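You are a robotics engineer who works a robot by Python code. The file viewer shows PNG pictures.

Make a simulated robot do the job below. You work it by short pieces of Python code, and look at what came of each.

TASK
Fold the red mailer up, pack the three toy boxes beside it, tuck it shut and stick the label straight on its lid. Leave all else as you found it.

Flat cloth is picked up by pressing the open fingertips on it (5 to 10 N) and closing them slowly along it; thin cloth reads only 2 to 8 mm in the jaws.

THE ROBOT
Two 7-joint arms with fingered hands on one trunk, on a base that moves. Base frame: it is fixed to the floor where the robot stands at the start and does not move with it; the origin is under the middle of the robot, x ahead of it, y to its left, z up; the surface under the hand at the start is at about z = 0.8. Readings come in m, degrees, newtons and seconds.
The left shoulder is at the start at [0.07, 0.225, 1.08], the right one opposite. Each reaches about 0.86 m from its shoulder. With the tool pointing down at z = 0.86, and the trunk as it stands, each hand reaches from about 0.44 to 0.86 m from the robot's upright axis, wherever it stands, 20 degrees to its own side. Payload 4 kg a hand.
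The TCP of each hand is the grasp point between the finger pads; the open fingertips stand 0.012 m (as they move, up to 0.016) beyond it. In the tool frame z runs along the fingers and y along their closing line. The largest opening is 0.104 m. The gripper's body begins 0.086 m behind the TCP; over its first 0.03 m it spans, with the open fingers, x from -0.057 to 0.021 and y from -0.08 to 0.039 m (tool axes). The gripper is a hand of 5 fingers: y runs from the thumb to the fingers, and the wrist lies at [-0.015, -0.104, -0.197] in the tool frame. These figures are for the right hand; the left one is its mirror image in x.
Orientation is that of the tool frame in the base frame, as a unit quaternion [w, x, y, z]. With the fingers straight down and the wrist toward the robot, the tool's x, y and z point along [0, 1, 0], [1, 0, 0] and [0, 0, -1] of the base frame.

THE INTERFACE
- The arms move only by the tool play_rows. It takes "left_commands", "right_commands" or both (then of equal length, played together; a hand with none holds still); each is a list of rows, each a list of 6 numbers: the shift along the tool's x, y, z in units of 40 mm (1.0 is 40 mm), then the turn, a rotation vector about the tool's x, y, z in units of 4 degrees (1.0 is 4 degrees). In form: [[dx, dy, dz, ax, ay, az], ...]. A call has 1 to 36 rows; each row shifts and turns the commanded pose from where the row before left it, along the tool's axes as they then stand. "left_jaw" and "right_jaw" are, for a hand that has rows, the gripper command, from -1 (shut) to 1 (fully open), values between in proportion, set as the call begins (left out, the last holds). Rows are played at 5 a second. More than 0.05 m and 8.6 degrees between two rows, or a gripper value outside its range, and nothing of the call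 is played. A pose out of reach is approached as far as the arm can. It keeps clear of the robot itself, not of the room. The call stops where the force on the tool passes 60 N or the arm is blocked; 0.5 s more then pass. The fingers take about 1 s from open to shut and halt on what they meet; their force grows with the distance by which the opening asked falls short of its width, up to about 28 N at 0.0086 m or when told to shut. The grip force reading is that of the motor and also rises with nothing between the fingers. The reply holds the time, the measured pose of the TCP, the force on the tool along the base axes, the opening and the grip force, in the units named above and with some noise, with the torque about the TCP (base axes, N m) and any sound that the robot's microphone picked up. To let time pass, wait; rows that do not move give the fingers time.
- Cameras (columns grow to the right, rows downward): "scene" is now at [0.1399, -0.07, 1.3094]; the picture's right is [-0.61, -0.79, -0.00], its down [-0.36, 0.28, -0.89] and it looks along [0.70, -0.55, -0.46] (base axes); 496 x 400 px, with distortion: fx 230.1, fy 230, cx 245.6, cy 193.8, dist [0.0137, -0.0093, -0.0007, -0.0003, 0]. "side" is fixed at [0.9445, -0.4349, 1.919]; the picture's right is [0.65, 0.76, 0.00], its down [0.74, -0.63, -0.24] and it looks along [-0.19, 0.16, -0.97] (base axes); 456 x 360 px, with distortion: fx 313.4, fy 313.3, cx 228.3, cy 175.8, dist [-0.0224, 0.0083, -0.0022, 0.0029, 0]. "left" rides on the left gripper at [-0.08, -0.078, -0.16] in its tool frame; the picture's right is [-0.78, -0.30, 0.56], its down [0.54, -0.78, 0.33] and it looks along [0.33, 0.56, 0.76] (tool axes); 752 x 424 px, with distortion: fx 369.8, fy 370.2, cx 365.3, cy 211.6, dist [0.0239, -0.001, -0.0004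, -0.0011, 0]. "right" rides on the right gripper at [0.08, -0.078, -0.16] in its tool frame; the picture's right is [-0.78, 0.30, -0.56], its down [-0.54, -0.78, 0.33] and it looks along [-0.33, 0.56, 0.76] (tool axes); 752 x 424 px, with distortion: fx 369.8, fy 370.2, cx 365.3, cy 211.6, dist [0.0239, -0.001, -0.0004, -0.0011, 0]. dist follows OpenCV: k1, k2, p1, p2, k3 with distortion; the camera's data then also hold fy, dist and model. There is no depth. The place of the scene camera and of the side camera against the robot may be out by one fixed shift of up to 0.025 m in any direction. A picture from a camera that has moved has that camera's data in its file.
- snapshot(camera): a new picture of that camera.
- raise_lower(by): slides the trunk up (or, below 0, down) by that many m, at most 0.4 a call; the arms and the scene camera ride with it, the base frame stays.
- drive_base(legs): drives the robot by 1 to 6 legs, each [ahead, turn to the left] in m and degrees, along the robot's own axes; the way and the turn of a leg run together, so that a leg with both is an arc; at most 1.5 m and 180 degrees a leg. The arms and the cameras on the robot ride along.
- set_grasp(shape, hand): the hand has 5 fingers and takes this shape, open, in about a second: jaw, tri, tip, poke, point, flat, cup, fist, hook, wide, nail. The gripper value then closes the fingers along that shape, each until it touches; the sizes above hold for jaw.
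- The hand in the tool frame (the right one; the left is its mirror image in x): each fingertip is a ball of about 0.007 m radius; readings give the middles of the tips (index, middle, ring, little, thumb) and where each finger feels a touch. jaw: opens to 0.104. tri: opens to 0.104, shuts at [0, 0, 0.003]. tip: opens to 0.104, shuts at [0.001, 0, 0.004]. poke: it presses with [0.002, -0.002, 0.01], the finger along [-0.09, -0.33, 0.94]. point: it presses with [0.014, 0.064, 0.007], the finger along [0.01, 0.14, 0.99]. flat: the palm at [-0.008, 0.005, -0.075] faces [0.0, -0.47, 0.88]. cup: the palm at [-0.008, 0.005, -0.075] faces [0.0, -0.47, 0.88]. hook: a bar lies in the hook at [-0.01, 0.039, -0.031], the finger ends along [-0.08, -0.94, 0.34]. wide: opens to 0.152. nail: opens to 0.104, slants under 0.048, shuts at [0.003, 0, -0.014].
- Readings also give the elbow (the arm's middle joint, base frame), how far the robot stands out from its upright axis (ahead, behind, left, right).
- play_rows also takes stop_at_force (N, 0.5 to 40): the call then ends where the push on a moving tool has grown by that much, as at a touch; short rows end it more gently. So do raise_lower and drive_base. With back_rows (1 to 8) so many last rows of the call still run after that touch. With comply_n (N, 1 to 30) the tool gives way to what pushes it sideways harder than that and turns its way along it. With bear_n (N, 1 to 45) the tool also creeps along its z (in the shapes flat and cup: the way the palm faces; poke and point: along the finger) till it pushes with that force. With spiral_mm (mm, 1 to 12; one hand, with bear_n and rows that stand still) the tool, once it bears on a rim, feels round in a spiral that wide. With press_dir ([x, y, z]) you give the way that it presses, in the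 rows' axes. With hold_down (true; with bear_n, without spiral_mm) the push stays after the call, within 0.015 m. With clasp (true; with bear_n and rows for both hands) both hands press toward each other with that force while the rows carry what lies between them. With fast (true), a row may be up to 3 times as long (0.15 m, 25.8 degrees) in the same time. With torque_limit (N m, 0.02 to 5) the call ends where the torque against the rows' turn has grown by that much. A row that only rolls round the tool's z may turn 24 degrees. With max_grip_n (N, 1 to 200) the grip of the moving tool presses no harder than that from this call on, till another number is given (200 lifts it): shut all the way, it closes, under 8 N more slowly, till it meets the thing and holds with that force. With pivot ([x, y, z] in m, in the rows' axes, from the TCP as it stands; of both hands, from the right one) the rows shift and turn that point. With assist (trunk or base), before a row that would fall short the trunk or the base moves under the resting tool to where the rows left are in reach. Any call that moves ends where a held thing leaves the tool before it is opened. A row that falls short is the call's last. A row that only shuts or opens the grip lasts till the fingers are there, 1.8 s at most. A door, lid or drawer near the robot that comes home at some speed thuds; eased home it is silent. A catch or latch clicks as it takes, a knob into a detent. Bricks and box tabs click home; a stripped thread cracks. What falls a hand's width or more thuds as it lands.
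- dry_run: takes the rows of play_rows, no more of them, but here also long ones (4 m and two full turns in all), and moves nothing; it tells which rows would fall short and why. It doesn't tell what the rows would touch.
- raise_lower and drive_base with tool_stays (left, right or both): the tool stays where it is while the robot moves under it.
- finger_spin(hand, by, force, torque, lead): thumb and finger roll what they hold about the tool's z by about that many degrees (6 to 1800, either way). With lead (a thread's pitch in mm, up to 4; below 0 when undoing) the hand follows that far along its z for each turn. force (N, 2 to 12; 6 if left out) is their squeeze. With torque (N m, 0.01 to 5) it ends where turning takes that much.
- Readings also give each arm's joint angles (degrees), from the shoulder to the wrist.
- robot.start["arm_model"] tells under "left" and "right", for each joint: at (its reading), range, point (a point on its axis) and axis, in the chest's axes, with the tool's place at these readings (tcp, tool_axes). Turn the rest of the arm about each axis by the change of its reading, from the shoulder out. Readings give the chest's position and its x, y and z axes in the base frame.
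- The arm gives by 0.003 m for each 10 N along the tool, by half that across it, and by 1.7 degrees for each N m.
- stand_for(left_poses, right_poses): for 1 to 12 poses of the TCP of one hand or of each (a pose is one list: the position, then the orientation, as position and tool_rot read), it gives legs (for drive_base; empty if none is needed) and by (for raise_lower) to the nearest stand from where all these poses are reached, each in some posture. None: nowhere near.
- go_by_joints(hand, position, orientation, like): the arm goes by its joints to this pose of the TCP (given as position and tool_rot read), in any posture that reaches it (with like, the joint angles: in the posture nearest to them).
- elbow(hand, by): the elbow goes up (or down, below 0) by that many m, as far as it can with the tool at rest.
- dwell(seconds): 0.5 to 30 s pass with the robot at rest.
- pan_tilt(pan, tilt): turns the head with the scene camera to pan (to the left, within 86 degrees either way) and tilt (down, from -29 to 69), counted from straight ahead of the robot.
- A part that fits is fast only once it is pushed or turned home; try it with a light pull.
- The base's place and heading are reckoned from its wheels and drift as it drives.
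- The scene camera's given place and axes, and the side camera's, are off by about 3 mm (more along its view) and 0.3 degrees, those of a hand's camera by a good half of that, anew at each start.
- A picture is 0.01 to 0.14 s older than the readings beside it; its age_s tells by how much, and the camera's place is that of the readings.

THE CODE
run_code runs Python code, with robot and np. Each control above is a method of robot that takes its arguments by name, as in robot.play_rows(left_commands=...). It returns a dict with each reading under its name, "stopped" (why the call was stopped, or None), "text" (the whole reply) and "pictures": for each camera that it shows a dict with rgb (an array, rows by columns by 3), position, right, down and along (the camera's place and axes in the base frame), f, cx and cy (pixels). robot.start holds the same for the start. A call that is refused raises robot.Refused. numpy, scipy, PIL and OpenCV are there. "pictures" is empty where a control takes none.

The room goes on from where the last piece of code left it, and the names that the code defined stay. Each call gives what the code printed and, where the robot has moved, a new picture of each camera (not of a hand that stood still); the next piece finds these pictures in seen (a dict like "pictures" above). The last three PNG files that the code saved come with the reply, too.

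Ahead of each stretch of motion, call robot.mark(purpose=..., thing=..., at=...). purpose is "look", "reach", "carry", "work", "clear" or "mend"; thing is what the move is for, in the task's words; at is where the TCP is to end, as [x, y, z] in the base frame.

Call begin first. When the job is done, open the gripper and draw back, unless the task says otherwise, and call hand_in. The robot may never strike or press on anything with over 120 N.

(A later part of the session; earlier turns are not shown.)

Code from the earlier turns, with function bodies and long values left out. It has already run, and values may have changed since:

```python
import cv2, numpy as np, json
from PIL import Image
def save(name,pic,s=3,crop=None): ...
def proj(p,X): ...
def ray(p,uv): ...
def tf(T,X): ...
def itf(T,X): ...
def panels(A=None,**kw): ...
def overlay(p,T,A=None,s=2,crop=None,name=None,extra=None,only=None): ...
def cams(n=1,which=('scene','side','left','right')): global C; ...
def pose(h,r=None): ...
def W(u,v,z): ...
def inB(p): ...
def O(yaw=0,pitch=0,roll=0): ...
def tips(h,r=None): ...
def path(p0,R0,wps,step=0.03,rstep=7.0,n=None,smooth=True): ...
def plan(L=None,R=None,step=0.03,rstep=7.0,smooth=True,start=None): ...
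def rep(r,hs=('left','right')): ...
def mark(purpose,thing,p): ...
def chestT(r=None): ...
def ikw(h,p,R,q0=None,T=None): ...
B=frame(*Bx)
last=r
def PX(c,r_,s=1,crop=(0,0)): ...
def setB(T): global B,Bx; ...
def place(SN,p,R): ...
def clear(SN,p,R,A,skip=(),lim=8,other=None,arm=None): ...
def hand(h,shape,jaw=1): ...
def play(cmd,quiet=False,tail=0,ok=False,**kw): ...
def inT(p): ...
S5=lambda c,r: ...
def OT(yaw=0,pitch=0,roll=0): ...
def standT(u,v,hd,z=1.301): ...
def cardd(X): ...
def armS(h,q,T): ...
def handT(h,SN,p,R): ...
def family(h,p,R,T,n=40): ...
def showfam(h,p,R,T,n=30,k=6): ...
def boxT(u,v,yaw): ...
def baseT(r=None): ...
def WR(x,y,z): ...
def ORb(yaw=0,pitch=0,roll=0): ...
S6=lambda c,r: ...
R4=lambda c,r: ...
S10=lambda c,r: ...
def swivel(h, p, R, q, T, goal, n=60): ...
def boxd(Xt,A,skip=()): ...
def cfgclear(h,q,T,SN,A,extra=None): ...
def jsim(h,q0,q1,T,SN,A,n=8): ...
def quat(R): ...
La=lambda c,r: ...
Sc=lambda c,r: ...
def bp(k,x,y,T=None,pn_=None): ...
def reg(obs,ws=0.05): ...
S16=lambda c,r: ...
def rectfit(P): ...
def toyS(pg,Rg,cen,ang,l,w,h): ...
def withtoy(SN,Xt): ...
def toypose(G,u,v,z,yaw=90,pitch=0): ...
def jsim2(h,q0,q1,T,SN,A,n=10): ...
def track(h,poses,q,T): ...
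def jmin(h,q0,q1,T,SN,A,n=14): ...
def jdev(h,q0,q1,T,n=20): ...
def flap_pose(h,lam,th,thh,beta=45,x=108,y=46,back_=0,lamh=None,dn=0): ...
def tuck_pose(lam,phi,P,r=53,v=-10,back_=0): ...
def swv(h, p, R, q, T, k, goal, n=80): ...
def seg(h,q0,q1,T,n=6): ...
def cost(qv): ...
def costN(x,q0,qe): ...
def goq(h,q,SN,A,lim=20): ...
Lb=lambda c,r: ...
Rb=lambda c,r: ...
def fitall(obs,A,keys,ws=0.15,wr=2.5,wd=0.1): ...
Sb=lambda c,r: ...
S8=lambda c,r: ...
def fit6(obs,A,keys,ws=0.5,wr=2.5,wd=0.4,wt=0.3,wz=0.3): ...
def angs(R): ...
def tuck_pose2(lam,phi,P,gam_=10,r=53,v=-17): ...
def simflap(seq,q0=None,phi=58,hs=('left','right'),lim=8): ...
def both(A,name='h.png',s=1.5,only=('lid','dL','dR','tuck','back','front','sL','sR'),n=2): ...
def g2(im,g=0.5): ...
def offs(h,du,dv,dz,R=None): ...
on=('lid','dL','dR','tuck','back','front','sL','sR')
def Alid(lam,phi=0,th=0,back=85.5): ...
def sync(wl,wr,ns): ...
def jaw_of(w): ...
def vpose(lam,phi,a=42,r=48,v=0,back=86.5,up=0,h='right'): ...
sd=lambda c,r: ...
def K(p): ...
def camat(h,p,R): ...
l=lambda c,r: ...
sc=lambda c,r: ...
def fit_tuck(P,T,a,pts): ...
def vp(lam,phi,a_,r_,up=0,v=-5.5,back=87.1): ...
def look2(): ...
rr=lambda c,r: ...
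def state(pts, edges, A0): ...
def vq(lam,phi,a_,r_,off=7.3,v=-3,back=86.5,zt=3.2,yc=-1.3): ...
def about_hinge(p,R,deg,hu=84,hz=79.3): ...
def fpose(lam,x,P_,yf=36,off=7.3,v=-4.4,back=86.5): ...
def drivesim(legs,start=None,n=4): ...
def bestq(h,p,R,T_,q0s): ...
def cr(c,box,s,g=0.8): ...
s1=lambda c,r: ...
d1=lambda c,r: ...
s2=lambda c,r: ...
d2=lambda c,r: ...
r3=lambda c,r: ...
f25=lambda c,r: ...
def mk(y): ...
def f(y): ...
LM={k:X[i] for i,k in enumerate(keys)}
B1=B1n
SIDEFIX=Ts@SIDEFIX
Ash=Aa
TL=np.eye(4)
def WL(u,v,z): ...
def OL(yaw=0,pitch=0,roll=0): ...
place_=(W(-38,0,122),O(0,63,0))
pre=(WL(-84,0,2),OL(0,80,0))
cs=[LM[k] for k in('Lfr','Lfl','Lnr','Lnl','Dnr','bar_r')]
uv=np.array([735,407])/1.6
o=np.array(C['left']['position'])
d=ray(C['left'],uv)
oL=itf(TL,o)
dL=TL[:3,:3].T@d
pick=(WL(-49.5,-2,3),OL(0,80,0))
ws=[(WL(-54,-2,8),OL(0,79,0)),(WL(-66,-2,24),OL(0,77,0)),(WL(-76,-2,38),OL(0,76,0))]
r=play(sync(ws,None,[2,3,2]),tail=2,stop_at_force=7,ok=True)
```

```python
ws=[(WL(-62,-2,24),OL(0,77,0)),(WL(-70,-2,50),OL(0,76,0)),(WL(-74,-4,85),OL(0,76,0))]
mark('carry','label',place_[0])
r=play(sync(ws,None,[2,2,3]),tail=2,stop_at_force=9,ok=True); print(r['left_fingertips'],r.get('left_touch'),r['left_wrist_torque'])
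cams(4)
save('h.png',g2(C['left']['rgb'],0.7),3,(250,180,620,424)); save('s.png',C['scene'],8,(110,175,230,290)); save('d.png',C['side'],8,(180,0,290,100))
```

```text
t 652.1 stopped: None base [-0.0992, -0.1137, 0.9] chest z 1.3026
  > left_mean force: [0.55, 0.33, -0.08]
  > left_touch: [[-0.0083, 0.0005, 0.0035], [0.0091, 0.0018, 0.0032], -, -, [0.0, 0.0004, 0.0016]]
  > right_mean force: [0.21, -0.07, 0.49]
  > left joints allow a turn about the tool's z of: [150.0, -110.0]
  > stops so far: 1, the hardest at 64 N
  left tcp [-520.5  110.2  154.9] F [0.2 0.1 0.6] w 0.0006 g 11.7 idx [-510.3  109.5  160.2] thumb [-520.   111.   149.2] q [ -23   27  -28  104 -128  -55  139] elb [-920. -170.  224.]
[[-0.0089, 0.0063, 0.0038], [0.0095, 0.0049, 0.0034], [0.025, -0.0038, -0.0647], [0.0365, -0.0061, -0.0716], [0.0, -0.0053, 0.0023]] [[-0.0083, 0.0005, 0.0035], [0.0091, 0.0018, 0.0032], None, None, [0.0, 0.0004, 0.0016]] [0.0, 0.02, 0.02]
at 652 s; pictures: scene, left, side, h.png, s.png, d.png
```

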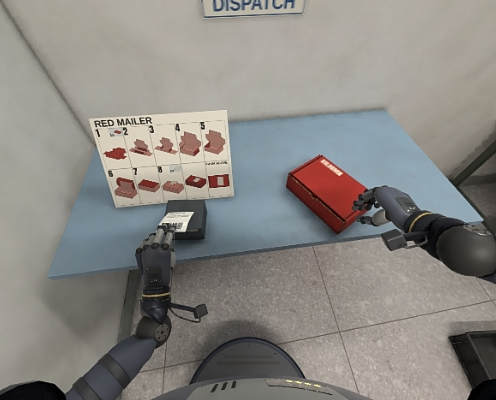

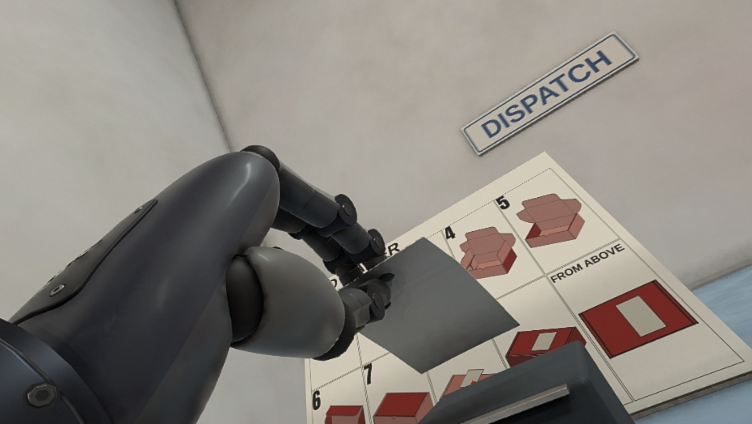

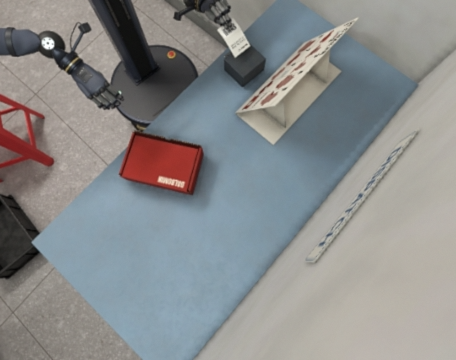

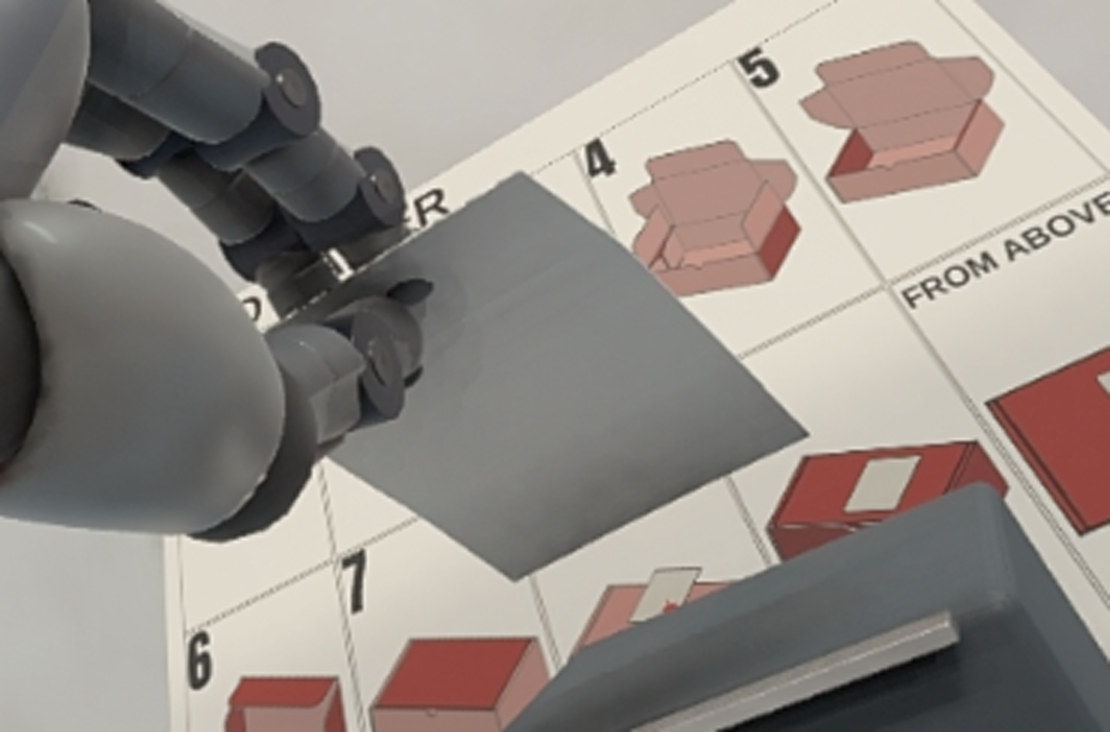

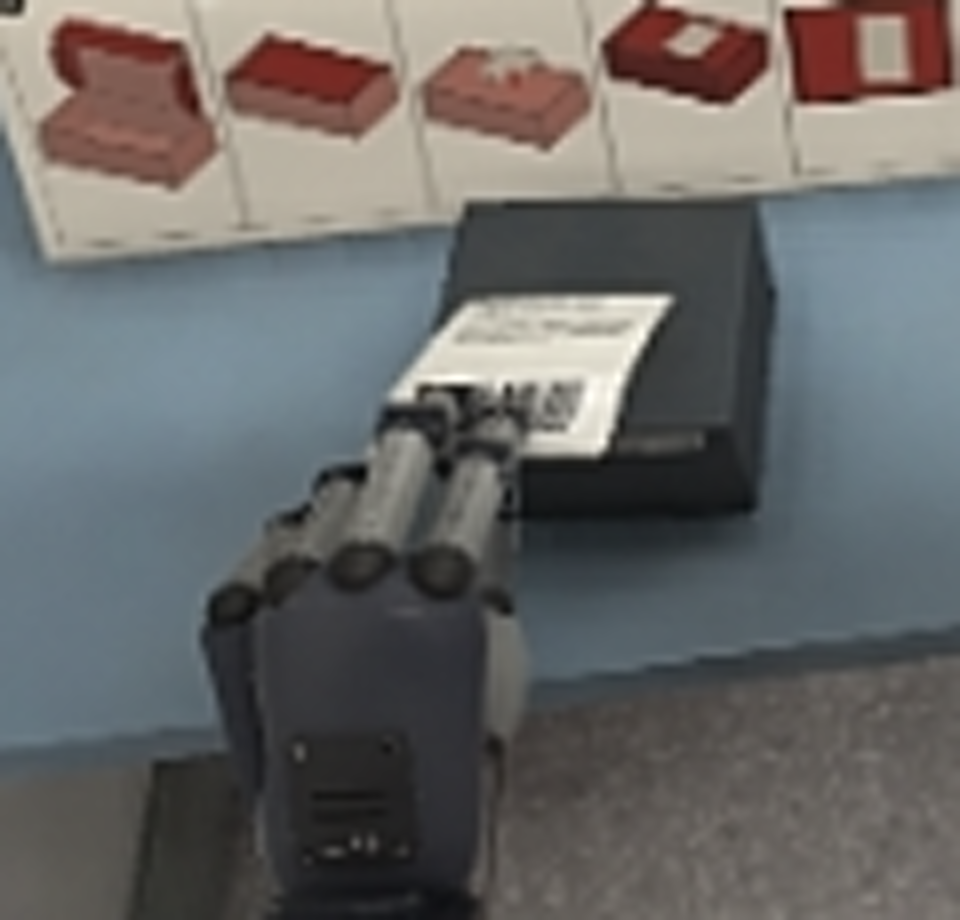

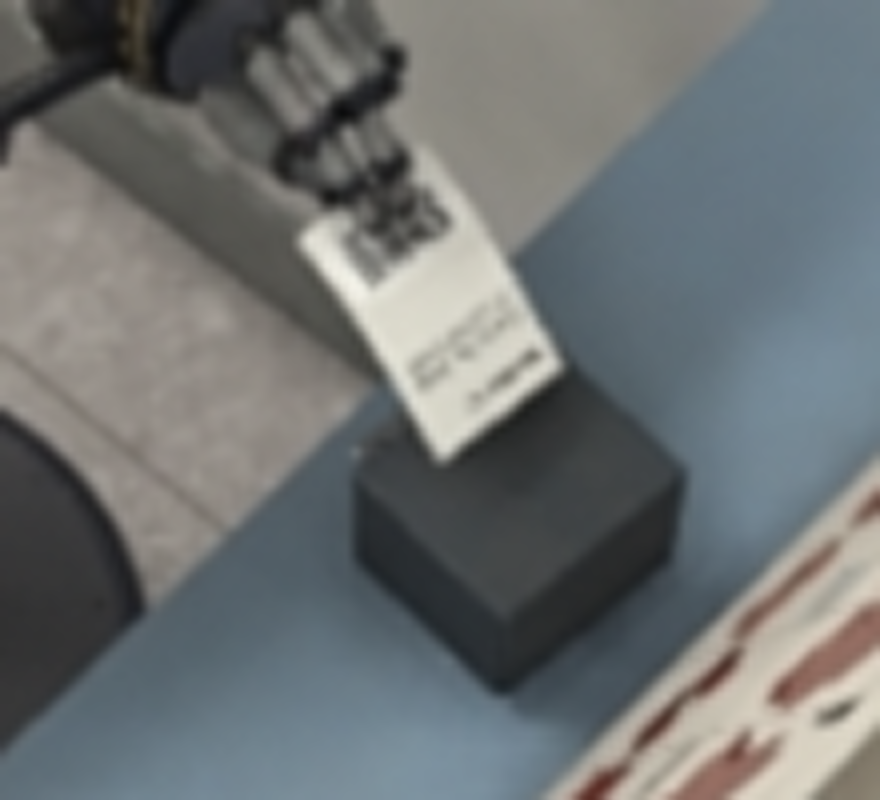

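```python
def tri2(obs):
    A_=np.zeros((3,3)); b_=np.zeros(3)
    for c,uv,w in obs:
        d=ray(C[c],uv); d=d/np.linalg.norm(d); M=(np.eye(3)-np.outer(d,d))*w; A_+=M; b_+=M@np.array(C[c]['position'])
    X=np.linalg.solve(A_,b_); return X,[np.round(proj(C[c],X)[0]-uv,1).tolist() for c,uv,w in obs]
lh=lambda c,r:PX(c,r,3,(250,180)); sh=lambda c,r:PX(c,r,8,(110,175)); dh=lambda c,r:PX(c,r,8,(180,0))
p,R=pose('left'); LH={}
for k,o in {'fr':[('left',lh(808,433),9),('scene',sh(674,296),1),('side',dh(442,464),1)],'fl':[('left',lh(514,581),9),('scene',sh(468,298),1),('side',dh(566,368),1)],'nr':[('left',lh(521,171),9),('scene',sh(602,457),1),('side',dh(298,237),1)],'mr':[('left',lh(617,240),9),('scene',sh(628,378),1),('side',dh(352,305),1)]}.items():
    X,res=tri2(o); LH[k]=R.T@(X-p)*1000; print(k,'tool',LH[k].round(1),'label frame',(itf(TL,X)*1000).round(1),res)
print('tcp',(itf(TL,p)*1000).round(1), np.linalg.norm(LH['fr']-LH['fl']))
```

```text
fr tool [-39.1 -30.1 101.3] label frame [ 16.9 -40.4  29.9] [[-0.7, 0.2], [1.1, -0.2], [-0.2, 0.1]]
fl tool [ 39.1 -31.2 104.2] label frame [19.3 37.8 27.7] [[-0.7, 0.0], [1.1, -0.1], [0.0, 0.4]]
nr tool [-37.4   1.9  -8.6] label frame [-82.  -38.6  87.4] [[-1.4, 0.3], [1.5, -0.5], [-0.3, 0.7]]
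mr tool [-37.7  -0.6  28.7] label frame [-46.4 -38.9  76. ] [[-1.0, 0.2], [0.9, -0.3], [-0.4, 0.6]]
tcp [-74.3  -1.2  83.2] 78.25078800870416
at 652 s; pictures: none, as the robot has not moved
```

```python
Tch=chestT(); u0,v0,_=inT(Tch[:3,3]); h0=np.degrees(np.arctan2(*(B1[:3,:3].T@Tch[:3,0])[[1,0]])); print(u0,v0,h0)
SNl=hand('left','jaw',-1); SNr=hand('right','jaw',-0.8)
hov=(W(-36,0,165),O(0,78,0)); touch=(W(-36,0,130),O(0,78,0)); lay=(W(-36,0,109),O(0,60,0)); prs=(W(42,0,89),O(60,2,0))
qL=np.array(last['left_joint angles']); qR=np.array(last['right_joint angles'])
for lg in([[0.10,-22]],[[0.13,-30]],[[0.16,-36]]):
    u,v,hd=drivesim(lg,(u0,v0,h0))[-1]; T_=standT(u,v,hd,Tch[2,3]); print(lg,round(u),round(v),round(hd),'| L',cfgclear('left',qL,T_,SNl,Ash),'| R',cfgclear('right',qR,T_,SNr,Ash))
    for P_ in(hov,lay): bestq('left',*P_,T_,[qL])
    bestq('right',*prs,T_,[[25,40,-50,110,0,-70,110]])
Xo,ro,_=place(SNl,*lay); print(clear(SNr,*prs,Ash,lim=60,other=(Xo,ro)), '|', clear(SNl,*lay,Ash,lim=25),'|',clear(SNl,*touch,Ash,lim=25))
```

```text
-707.9 543.8 -7.492125291540797
[[0.1, -22]] -614 512 -29 | L tcp [-137.  482.  154.] elb [-458.  847.  221.] box 196/idx card 137/ring | R tcp [-357.   69.  215.] elb [-795.  -17.  456.] box 187/idx card 563/idx
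   left [  36.   24.  -83.   75. -107.  -57.  150.] err 0.0 elb robot [ 253.  339. -250.] tcp [-119.  214.  166.] elb [-226.  683.  252.] box 48/thumb card 169/fore
   left [  28.   24.  -71.   80. -100.  -35.  139.] err 0.0 elb robot [ 221.  344. -269.] tcp [-119.  214.  110.] elb [-252.  703.  234.] box 15/thumb card 177/fore
   right [ 58.  23. -76.  73.  44. -45.  28.] err 0.0 elb robot [ 335. -338. -162.] tcp [-82. 146.  90.] elb [-488.   53.  340.] box -1/mid card 337/cam
[[0.13, -30]] -589 495 -37 | L tcp [-122.  398.  154.] elb [-388.  804.  221.] box 123/thumb card 142/lit | R tcp [-397.   20.  215.] elb [-843.   -5.  456.] box 233/idx card 625/idx
   left [  24.   33.  -73.   87. -108.  -58.  144.] err 0.0 elb robot [ 193.  391. -258.] tcp [-119.  214.  166.] elb [-198.  687.  244.] box 48/thumb card 165/fore
   left [  14.   32.  -59.   91. -100.  -35.  133.] err 0.0 elb robot [ 152.  386. -277.] tcp [-119.  214.  110.] elb [-234.  708.  225.] box 15/thumb card 174/fore
   right [ 58.  15. -79.  71.  43. -46.  28.] err 0.0 elb robot [ 348. -289. -167.] tcp [-82. 146.  90.] elb [-489.   53.  336.] box -1/mid card 337/cam
[[0.16, -36]] -566 476 -43 | L tcp [-111.  331.  154.] elb [-334.  763.  221.] box 75/thumb card 175/lit | R tcp [-424.  -16.  215.] elb [-870.    6.  456.] box 269/idx card 664/cam
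   left [  14.   39.  -66.   95. -110.  -61.  140.] err 0.0 elb robot [ 141.  421. -257.] tcp [-119.  214.  166.] elb [-174.  684.  246.] box 48/thumb card 159/fore
   left [   3.   37.  -52.   99. -101.  -39.  130.] err 0.0 elb robot [  98.  411. -272.] tcp [-119.  214.  110.] elb [-212.  707.  230.] box 15/thumb card 172/fore
   right [ 58.   9. -82.  72.  41. -47.  29.] err 0.0 elb robot [ 350. -257. -172.] tcp [-82. 146.  90.] elb [-489.   48.  331.] box -1/mid card 337/cam
back/ring:7 lid/mid:-2 other/thumb:42 | front/thumb:15 lid/thumb:17 tuck/thumb:17 | front/thumb:17 lid/thumb:23 tuck/thumb:23
at 652 s; pictures: none, as the robot has not moved
```

```python
mark('carry','label',lay[0])
r=robot.drive_base(legs=[[0.11,-25]],tool_stays='right'); rep(r); Tch=chestT(); print(inT(pose('left')[0]),inT(pose('right')[0]))
cams(5)
overlay(C['right'],B,Ash,1.5,name='h.png',only=on); overlay(C['scene'],B,Ash,4,(130,130,400,330),'s.png',only=on)
```

```text
t 656.4 stopped: None base [0.0085, -0.1323, -23.3] chest z 1.3038
  > left_touch: [[-0.008, 0.0009, 0.0024], [0.0088, -0.0001, 0.0032], -, -, [0.0002, -0.0007, 0.0027]]
  > stops so far: 1, the hardest at 64 N
  left tcp [-258.1  108.2  153.9] F [-0.8  0.3  0.2] w 0.0001 g 11.7 idx [-249.6  104.1  158.2] thumb [-257.3  108.6  148.2] q [ -23   28  -28  104 -127  -54  138] elb [-735.   22.  222.]
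  right tcp [-143.1 -148.7  215.6] F [0.8 0.  0.4] w 0.0078 g 0.2 idx [-141.5 -134.9  216.4] thumb [-149.2 -157.9  208.1] q [ 34  56 -66 140  11 -54  64] elb [-119. -612.  341.]
[-130.3  460.9  154.8] [-301.2  237.1  216.5]
at 656 s; pictures: scene, right, left, side, h.png, s.png
```

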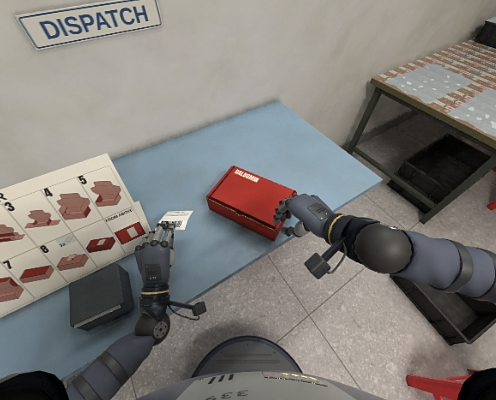

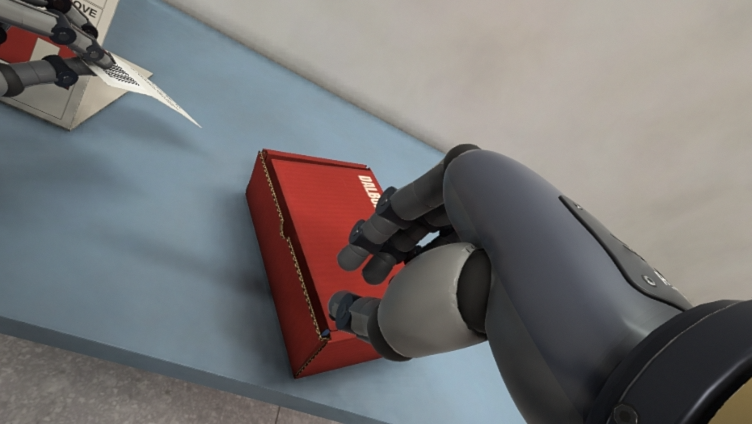

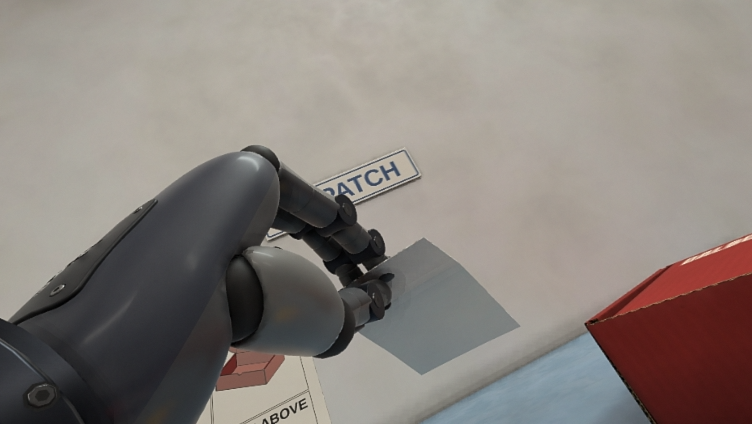

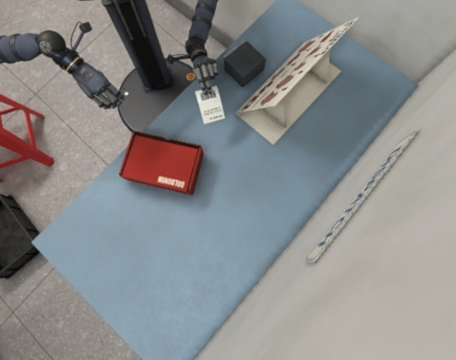

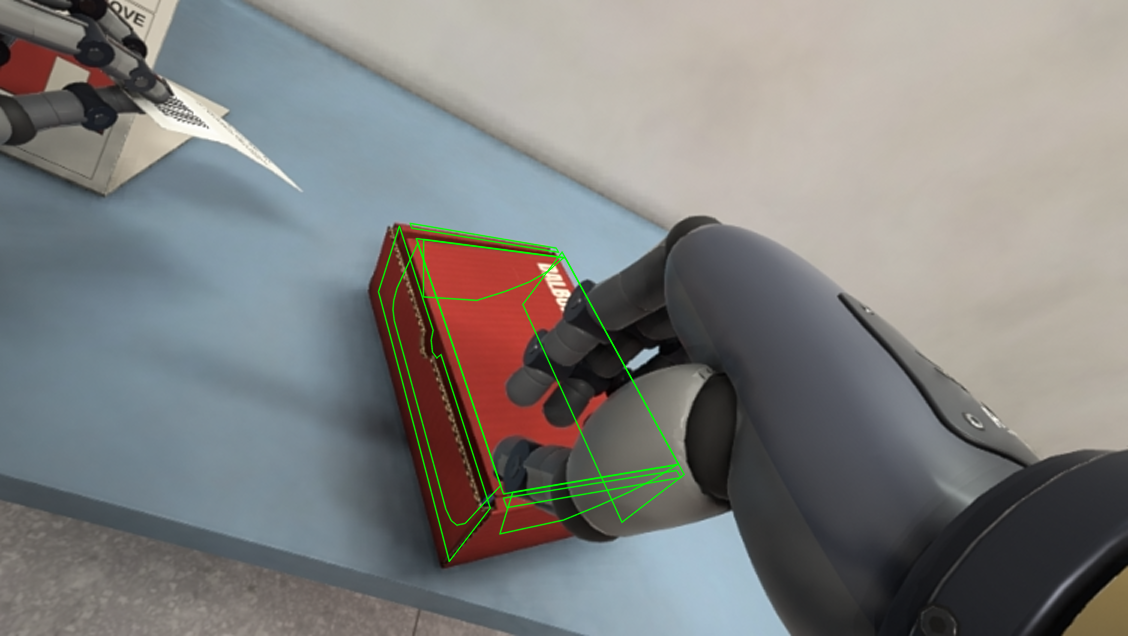

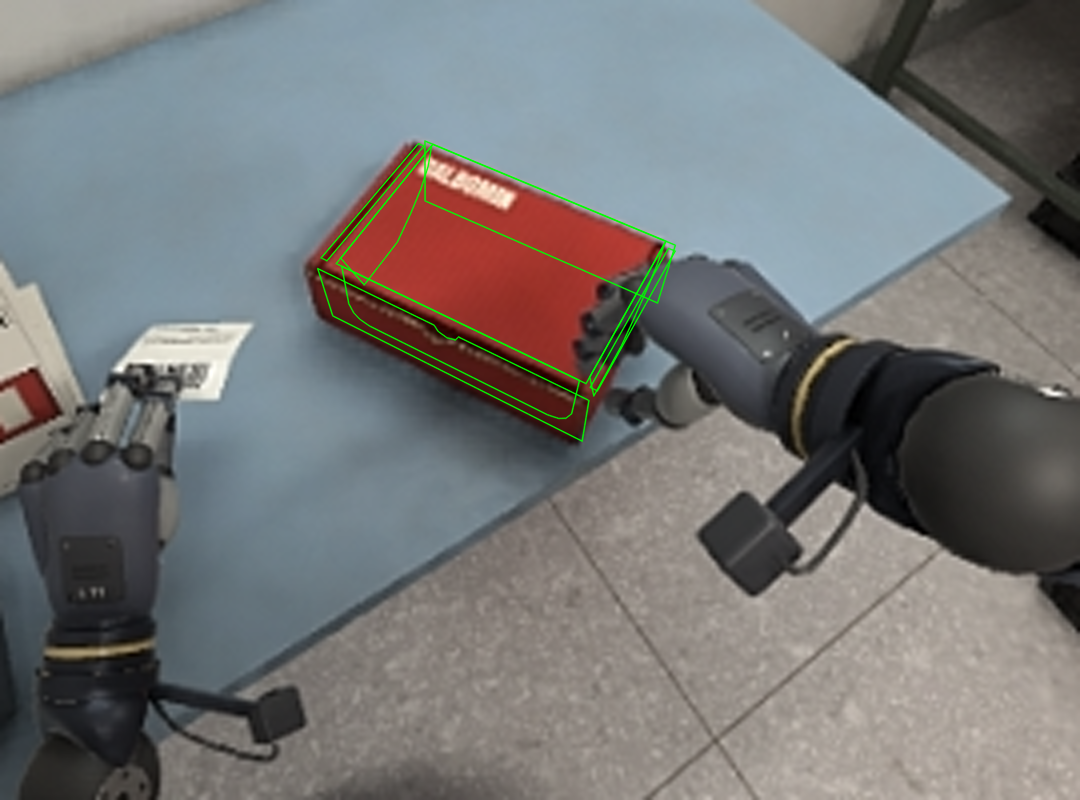

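```python
Image.fromarray(cr('right',(220,130,420,400),4)).save('h.png'); Image.fromarray(cr('scene',(195,155,310,250),9)).save('s.png'); Image.fromarray(cr('left',(560,220,752,424),4,0.6)).save('d.png')
```

```text
at 656 s; pictures: h.png, s.png, d.png
```

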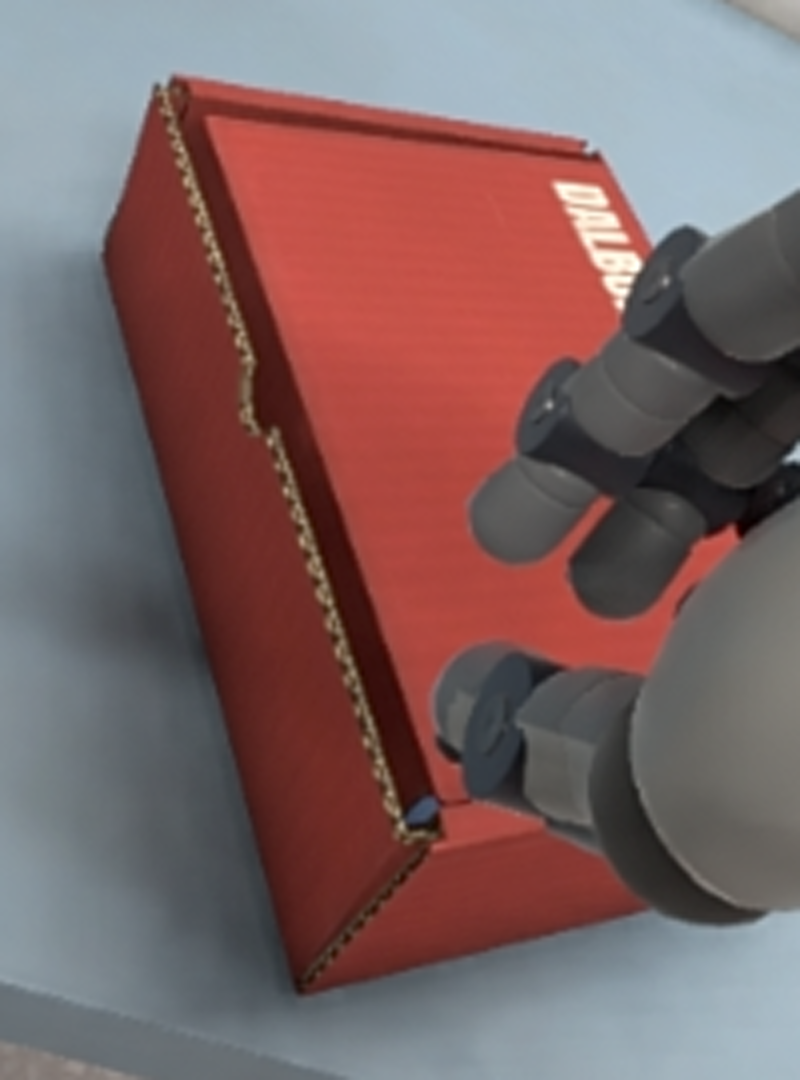

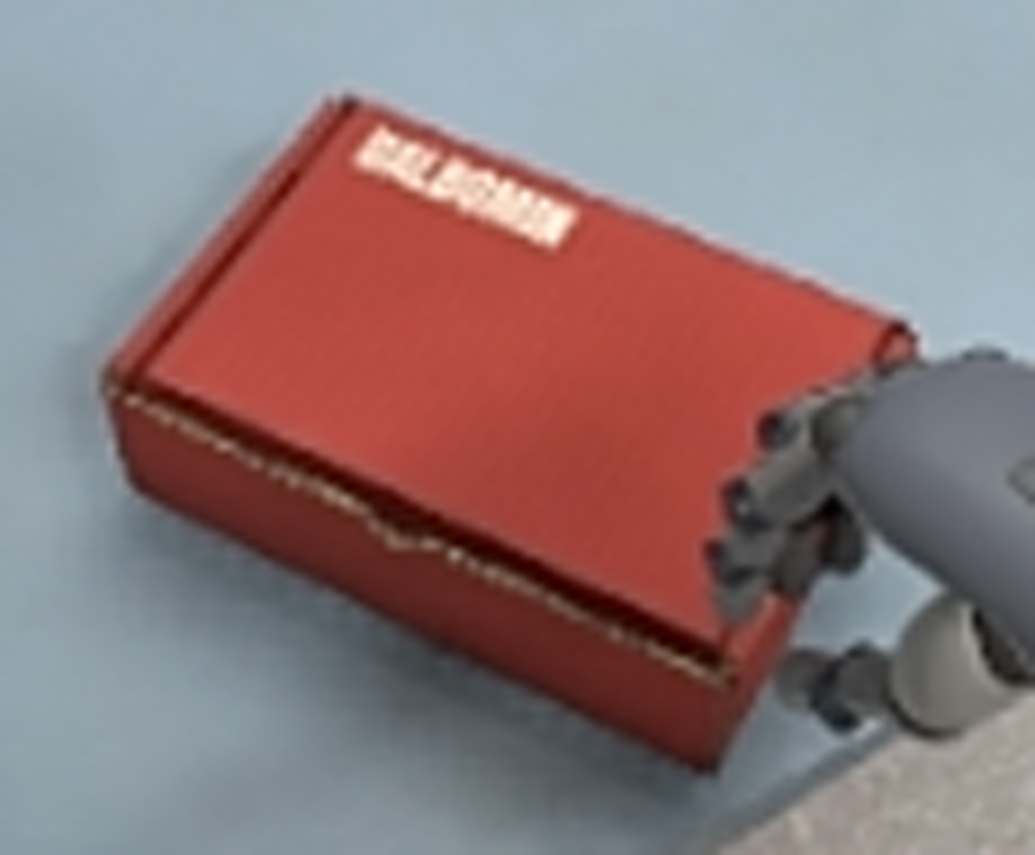

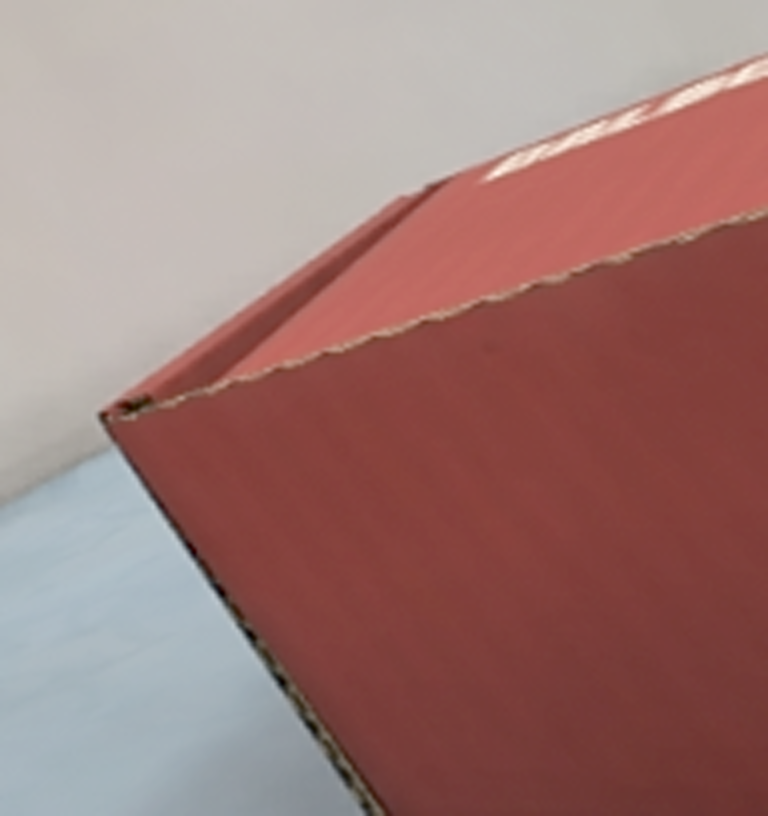

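```python
r4=lambda c,r:PX(c,r,4,(220,130)); s9=lambda c,r:PX(c,r,9,(195,155)); l4=lambda c,r:PX(c,r,4,(560,220))
obs=[('right','front',-77.5,123,r4(159,90)),('right','front',-77.5,-123,r4(401,835)),('right','front',0,-123,r4(298,986)),('right','front',0,123,r4(105,258)),('right','back',78.5,123,r4(594,154)),('right','lid',155.5,114.5,r4(205,117)),('right','lid',155.5,-114.5,r4(440,803)),
('scene','front',0,123,s9(132,489)),('scene','front',0,-123,s9(709,772)),('scene','front',-77.5,123,s9(110,391)),('scene','front',-77.5,-123,s9(728,682)),('scene','back',78.5,123,s9(349,98)),('scene','back',78.5,-123,s9(902,324)),('scene','lid',155.5,114.5,s9(142,381)),
('left','front',-77.5,123,l4(110,418)),('left','back',78.5,123,l4(428,186))]
Bold=B.copy(); a,P,T,z=fitall(obs,Ash,['back','lid','front'],ws=0.25)
setB(T); D=B@np.linalg.inv(Bold); B1=D@B1; SIDEFIX=D@SIDEFIX; Ash=a; zf2=z.copy()
for u in(-50,0,50): print('lid top at',u,round((tf(panels(a)['lid'][0],np.array([84-u,0,-1.5])/1000)*1000)[2]+z[14],1))
def label_pts(p,R): return np.array([inB(p+R@np.array(x)/1000) for x in([-38,1.5,-9],[38,1.5,-7.5],[-38.5,-30.3,101.8],[37.5,-30.9,103.3])])
hov=(W(-35,0,152),O(1,78,0)); wl=[(W(-140,62,166),O(16,77,0)),(W(-62,6,164),O(4,78,0)),hov]
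q=np.array(last['left_joint angles'])
prep=(W(40,-62,165),O(60,4,4)); wr=[(W(-50,-135,195),O(60,12,8)),prep]
PL=path(*pose('left'),wl,0.03,7,n=10); PR=path(*pose('right'),wr,0.03,7,n=10)
for (p,R),(p2,R2) in zip(PL,PR):
    q=ikw('left',p,R,q,Tch)[0]; Xo,ro,_=place(SNr,p2,R2); print(inB(p),'label low',label_pts(p,R)[2:,2].min(),clear(SNl,p,R,Ash,lim=45,other=(Xo,ro)),cfgclear('left',q,Tch,SNl,Ash).split('elb')[1])
cmd=plan(L=wl,R=wr,step=0.026); print(robot.dry_run(**cmd)['text'][:200])
```

```text
{'back': 86.7, 'lid': 94.9, 'front': 85.0} shift [-6.   4.   0.7] dz -0.5 L [-0.16 -0.11  0.09] R [ 0.1  -0.39  0.21] scene [-1.1 -1.5 -0.7] side [0. 0.]
[-0.3 -1.   0.4  1.1 -0.3 -0.7  0.   1.   0.7 -0.3 -0.2  0.3 -0.3 -0.6
  1.1  0.6 -0.3 -0.  -0.5 -0.2 -0.9 -0.1 -0.3  0.   1.1  0.5  0.6 -0.4
  0.4  0.  -0.4 -0.1]
lid top at -50 76.6
lid top at 0 78.0
lid top at 50 79.4
[-226.7  100.6  157.8] label low 102.4   [-334.  839.  240.] box 150/thumb card 134/lit
[-203.1   92.8  161.2] label low 106.3   [-297.  824.  246.] box 131/thumb card 139/lit
[-180.1   83.8  163.8] label low 109.5   [-274.  808.  249.] box 114/thumb card 148/lit
[-158.2   73.1  165.5] label low 111.7   [-258.  791.  250.] box 99/thumb card 162/lit
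[-137.6   60.4  166. ] label low 112.7   [-245.  774.  250.] box 86/thumb card 180/lit
[-117.3   45.8  165.9] label low 113.0   [-235.  756.  250.] box 77/thumb card 186/wrist
[-96.8  30.7 165.5] label low 113.0   [-225.  736.  251.] box 70/thumb card 183/wrist
[-76.8  16.1 164.8] label low 112.7   [-216.  715.  253.] box 63/thumb card 181/fore
[-57.6   3.8 163.2] label low 111.5   [-209.  695.  256.] box 54/thumb card 176/fore
[-35.   0. 152.] label low 100.3 front/thumb:36 lid/thumb:43 tuck/thumb:43  [-202.  669.  259.] box 36/thumb card 165/fore
every row is in reach
left fingertips at the last pose, as now bent (base frame): [[0.525, -0.357, 0.959], [0.537, -0.346, 0.958], [0.507, -0.282, 0.964], [0.513, -0.27, 0.963], [0.528, -0.349, 0.949]
at 656 s; pictures: scene, side
```

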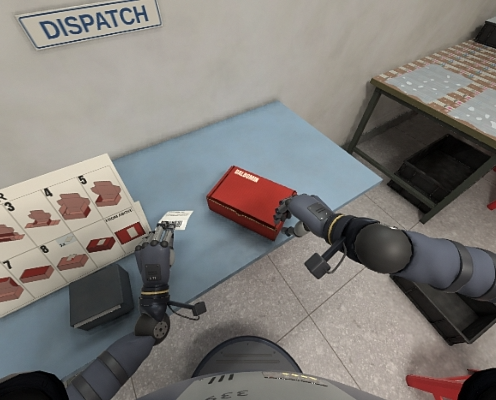

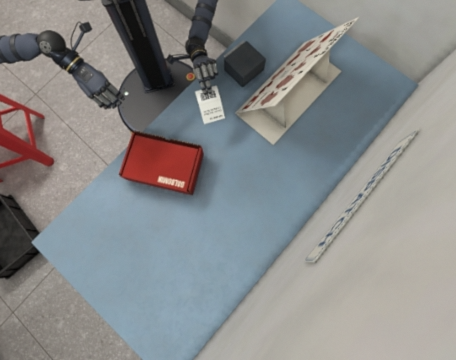

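```python
prep=(W(38,-80,160),O(60,4,4)); wr=[(W(-50,-140,192),O(60,12,8)),prep]
cmd=plan(L=wl,R=wr,step=0.024)
mark('carry','label',lay[0])
r=play(cmd,tail=3)
cams(6); p,R=pose('left'); print(label_pts(p,R))
ex=[W(*x) for x in label_pts(p,R)]+[W(u,v,79) for u in(-55,59) for v in(-38,38)]
overlay(C['right'],B,Ash,1.6,name='h.png',only=('lid',),extra=ex); overlay(C['scene'],B,Ash,8,(190,150,320,260),'s.png',only=('lid',),extra=ex); overlay(C['side'],B,Ash,9,(110,105,220,205),'d.png',only=('lid',),extra=ex)
```

```text
t 660.0 stopped: None base [0.0085, -0.1323, -23.2] chest z 1.3034
  > left_mean force: [0.06, -0.09, -0.11]
  > left_touch: [[-0.0092, 0.0009, 0.0034], [0.0091, -0.0006, 0.0028], -, -, [0.0001, -0.0001, 0.0026]]
  > right_mean force: [0.18, -0.09, -0.09]
  > left joints allow a turn about the tool's z of: [260.0, -80.0]
  > right joints allow a turn about the tool's z of: [180.0, -120.0]
  > stops so far: 1, the hardest at 64 N
  left tcp [-34.1  -3.7 151.7] F [ 0.   0.9 -0.9] w 0.0001 g 12.3 idx [-29.  -11.6 156.2] thumb [-33.   -3.7 146. ] q [  16   19  -54   77 -133  -45  158] elb [-533.   76.  200.]
  right tcp [ 39.6 -80.3 160.1] F [-0.   0.1 -0.7] w 0.0078 g 0.1 idx [ 40.6 -66.8 156.9] thumb [ 33.5 -91.4 155.8] q [ 59  39 -74  95  51 -49  30] elb [ -55. -501.  371.]
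[[-41.9 -41.9 155. ]
 [-41.9  34.1 154.8]
 [ 59.9 -40.4 101. ]
 [ 59.8  35.6 100.1]]
at 660 s; pictures: scene, right, left, side, h.png, s.png, d.png
```

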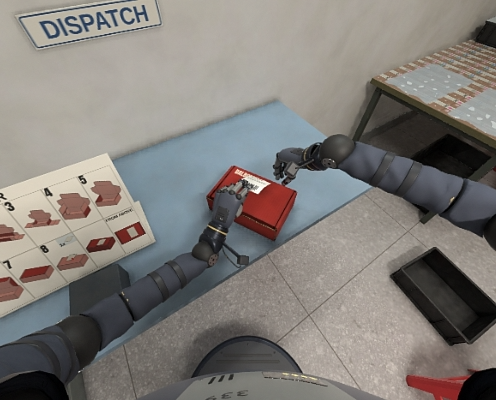

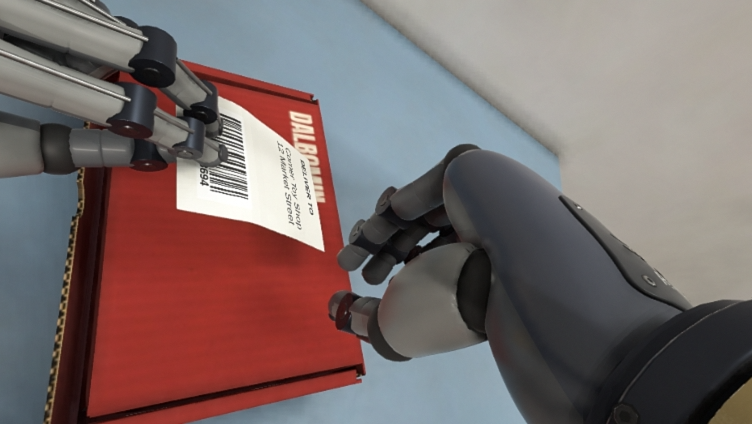

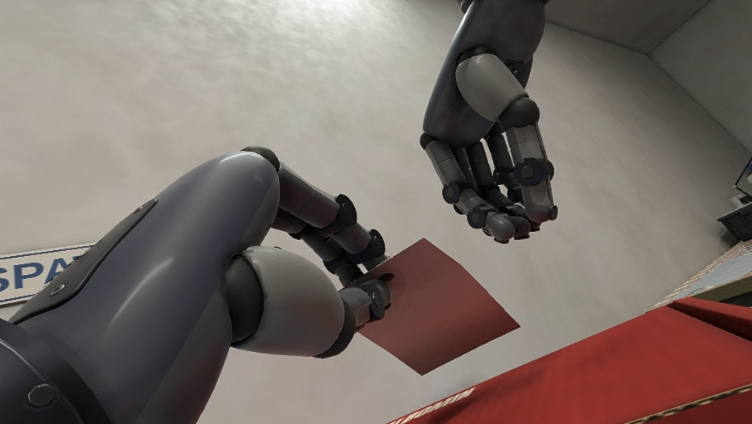

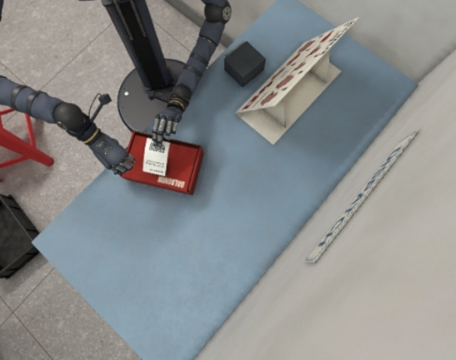

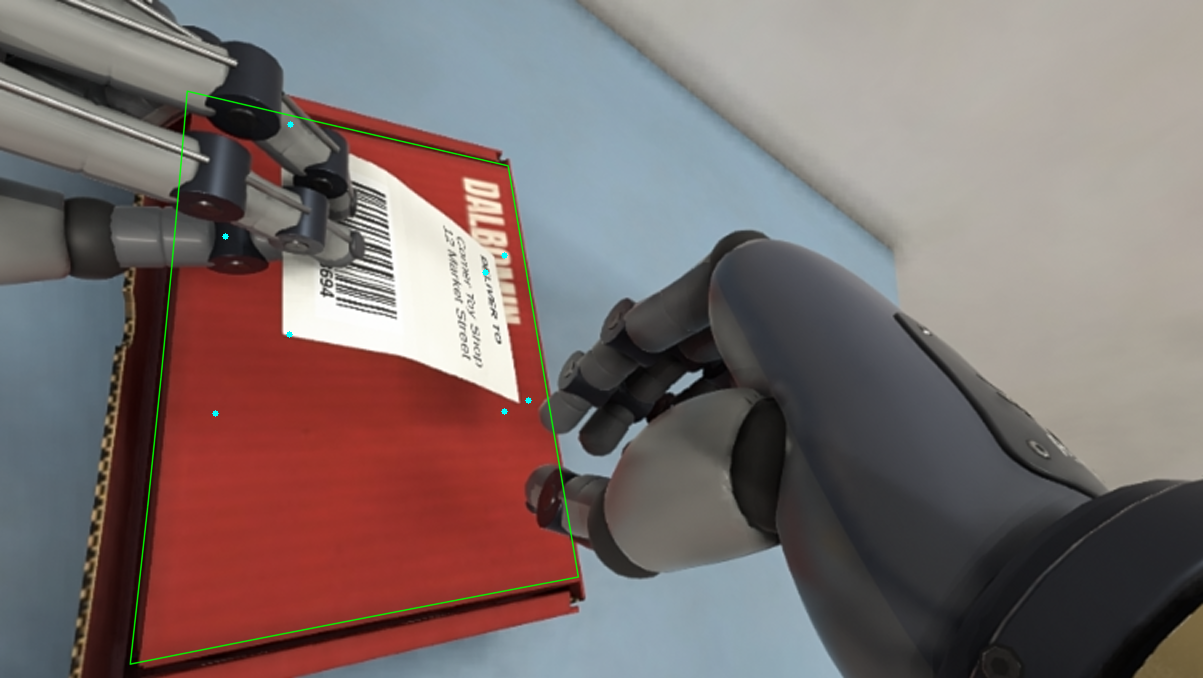

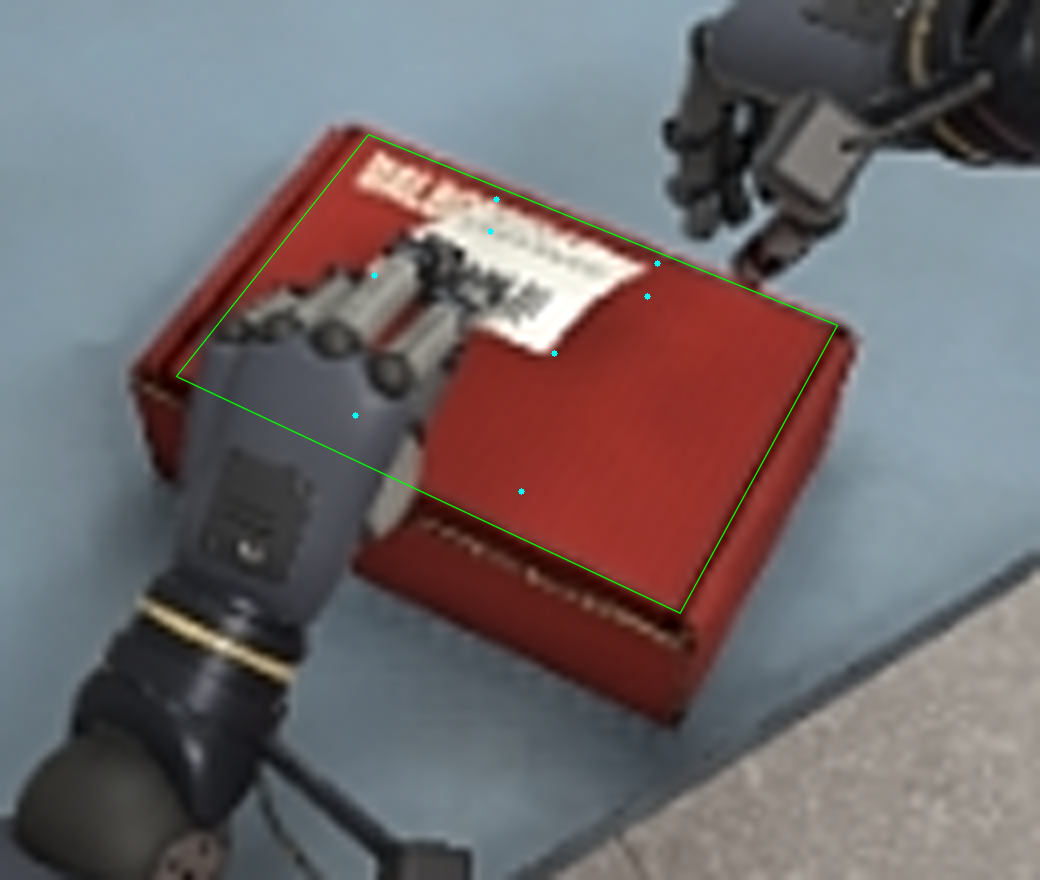

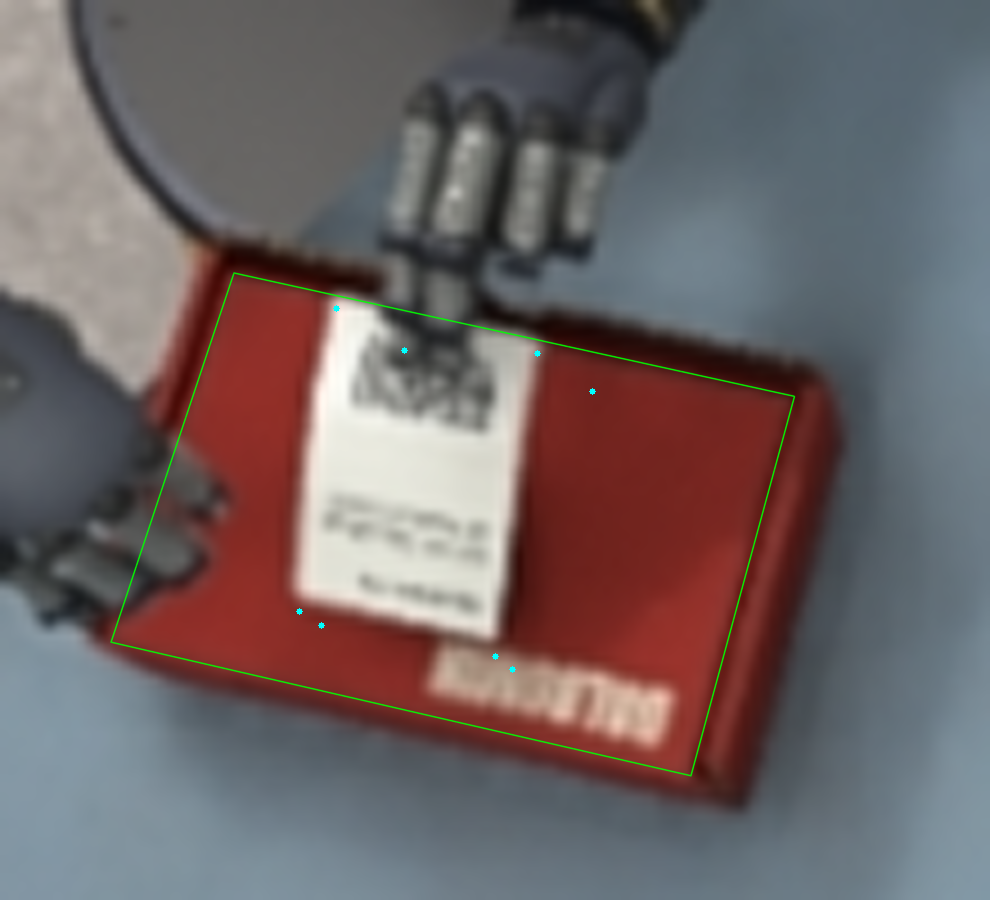

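```python
Image.fromarray(cr('right',(30,50,390,424),3.3,0.9)).save('h.png'); Image.fromarray(cr('left',(330,220,752,424),3,0.7)).save('s.png'); Image.fromarray(cr('side',(115,120,215,205),11,0.9)).save('d.png')
```

```text
at 660 s; pictures: h.png, s.png, d.png
```

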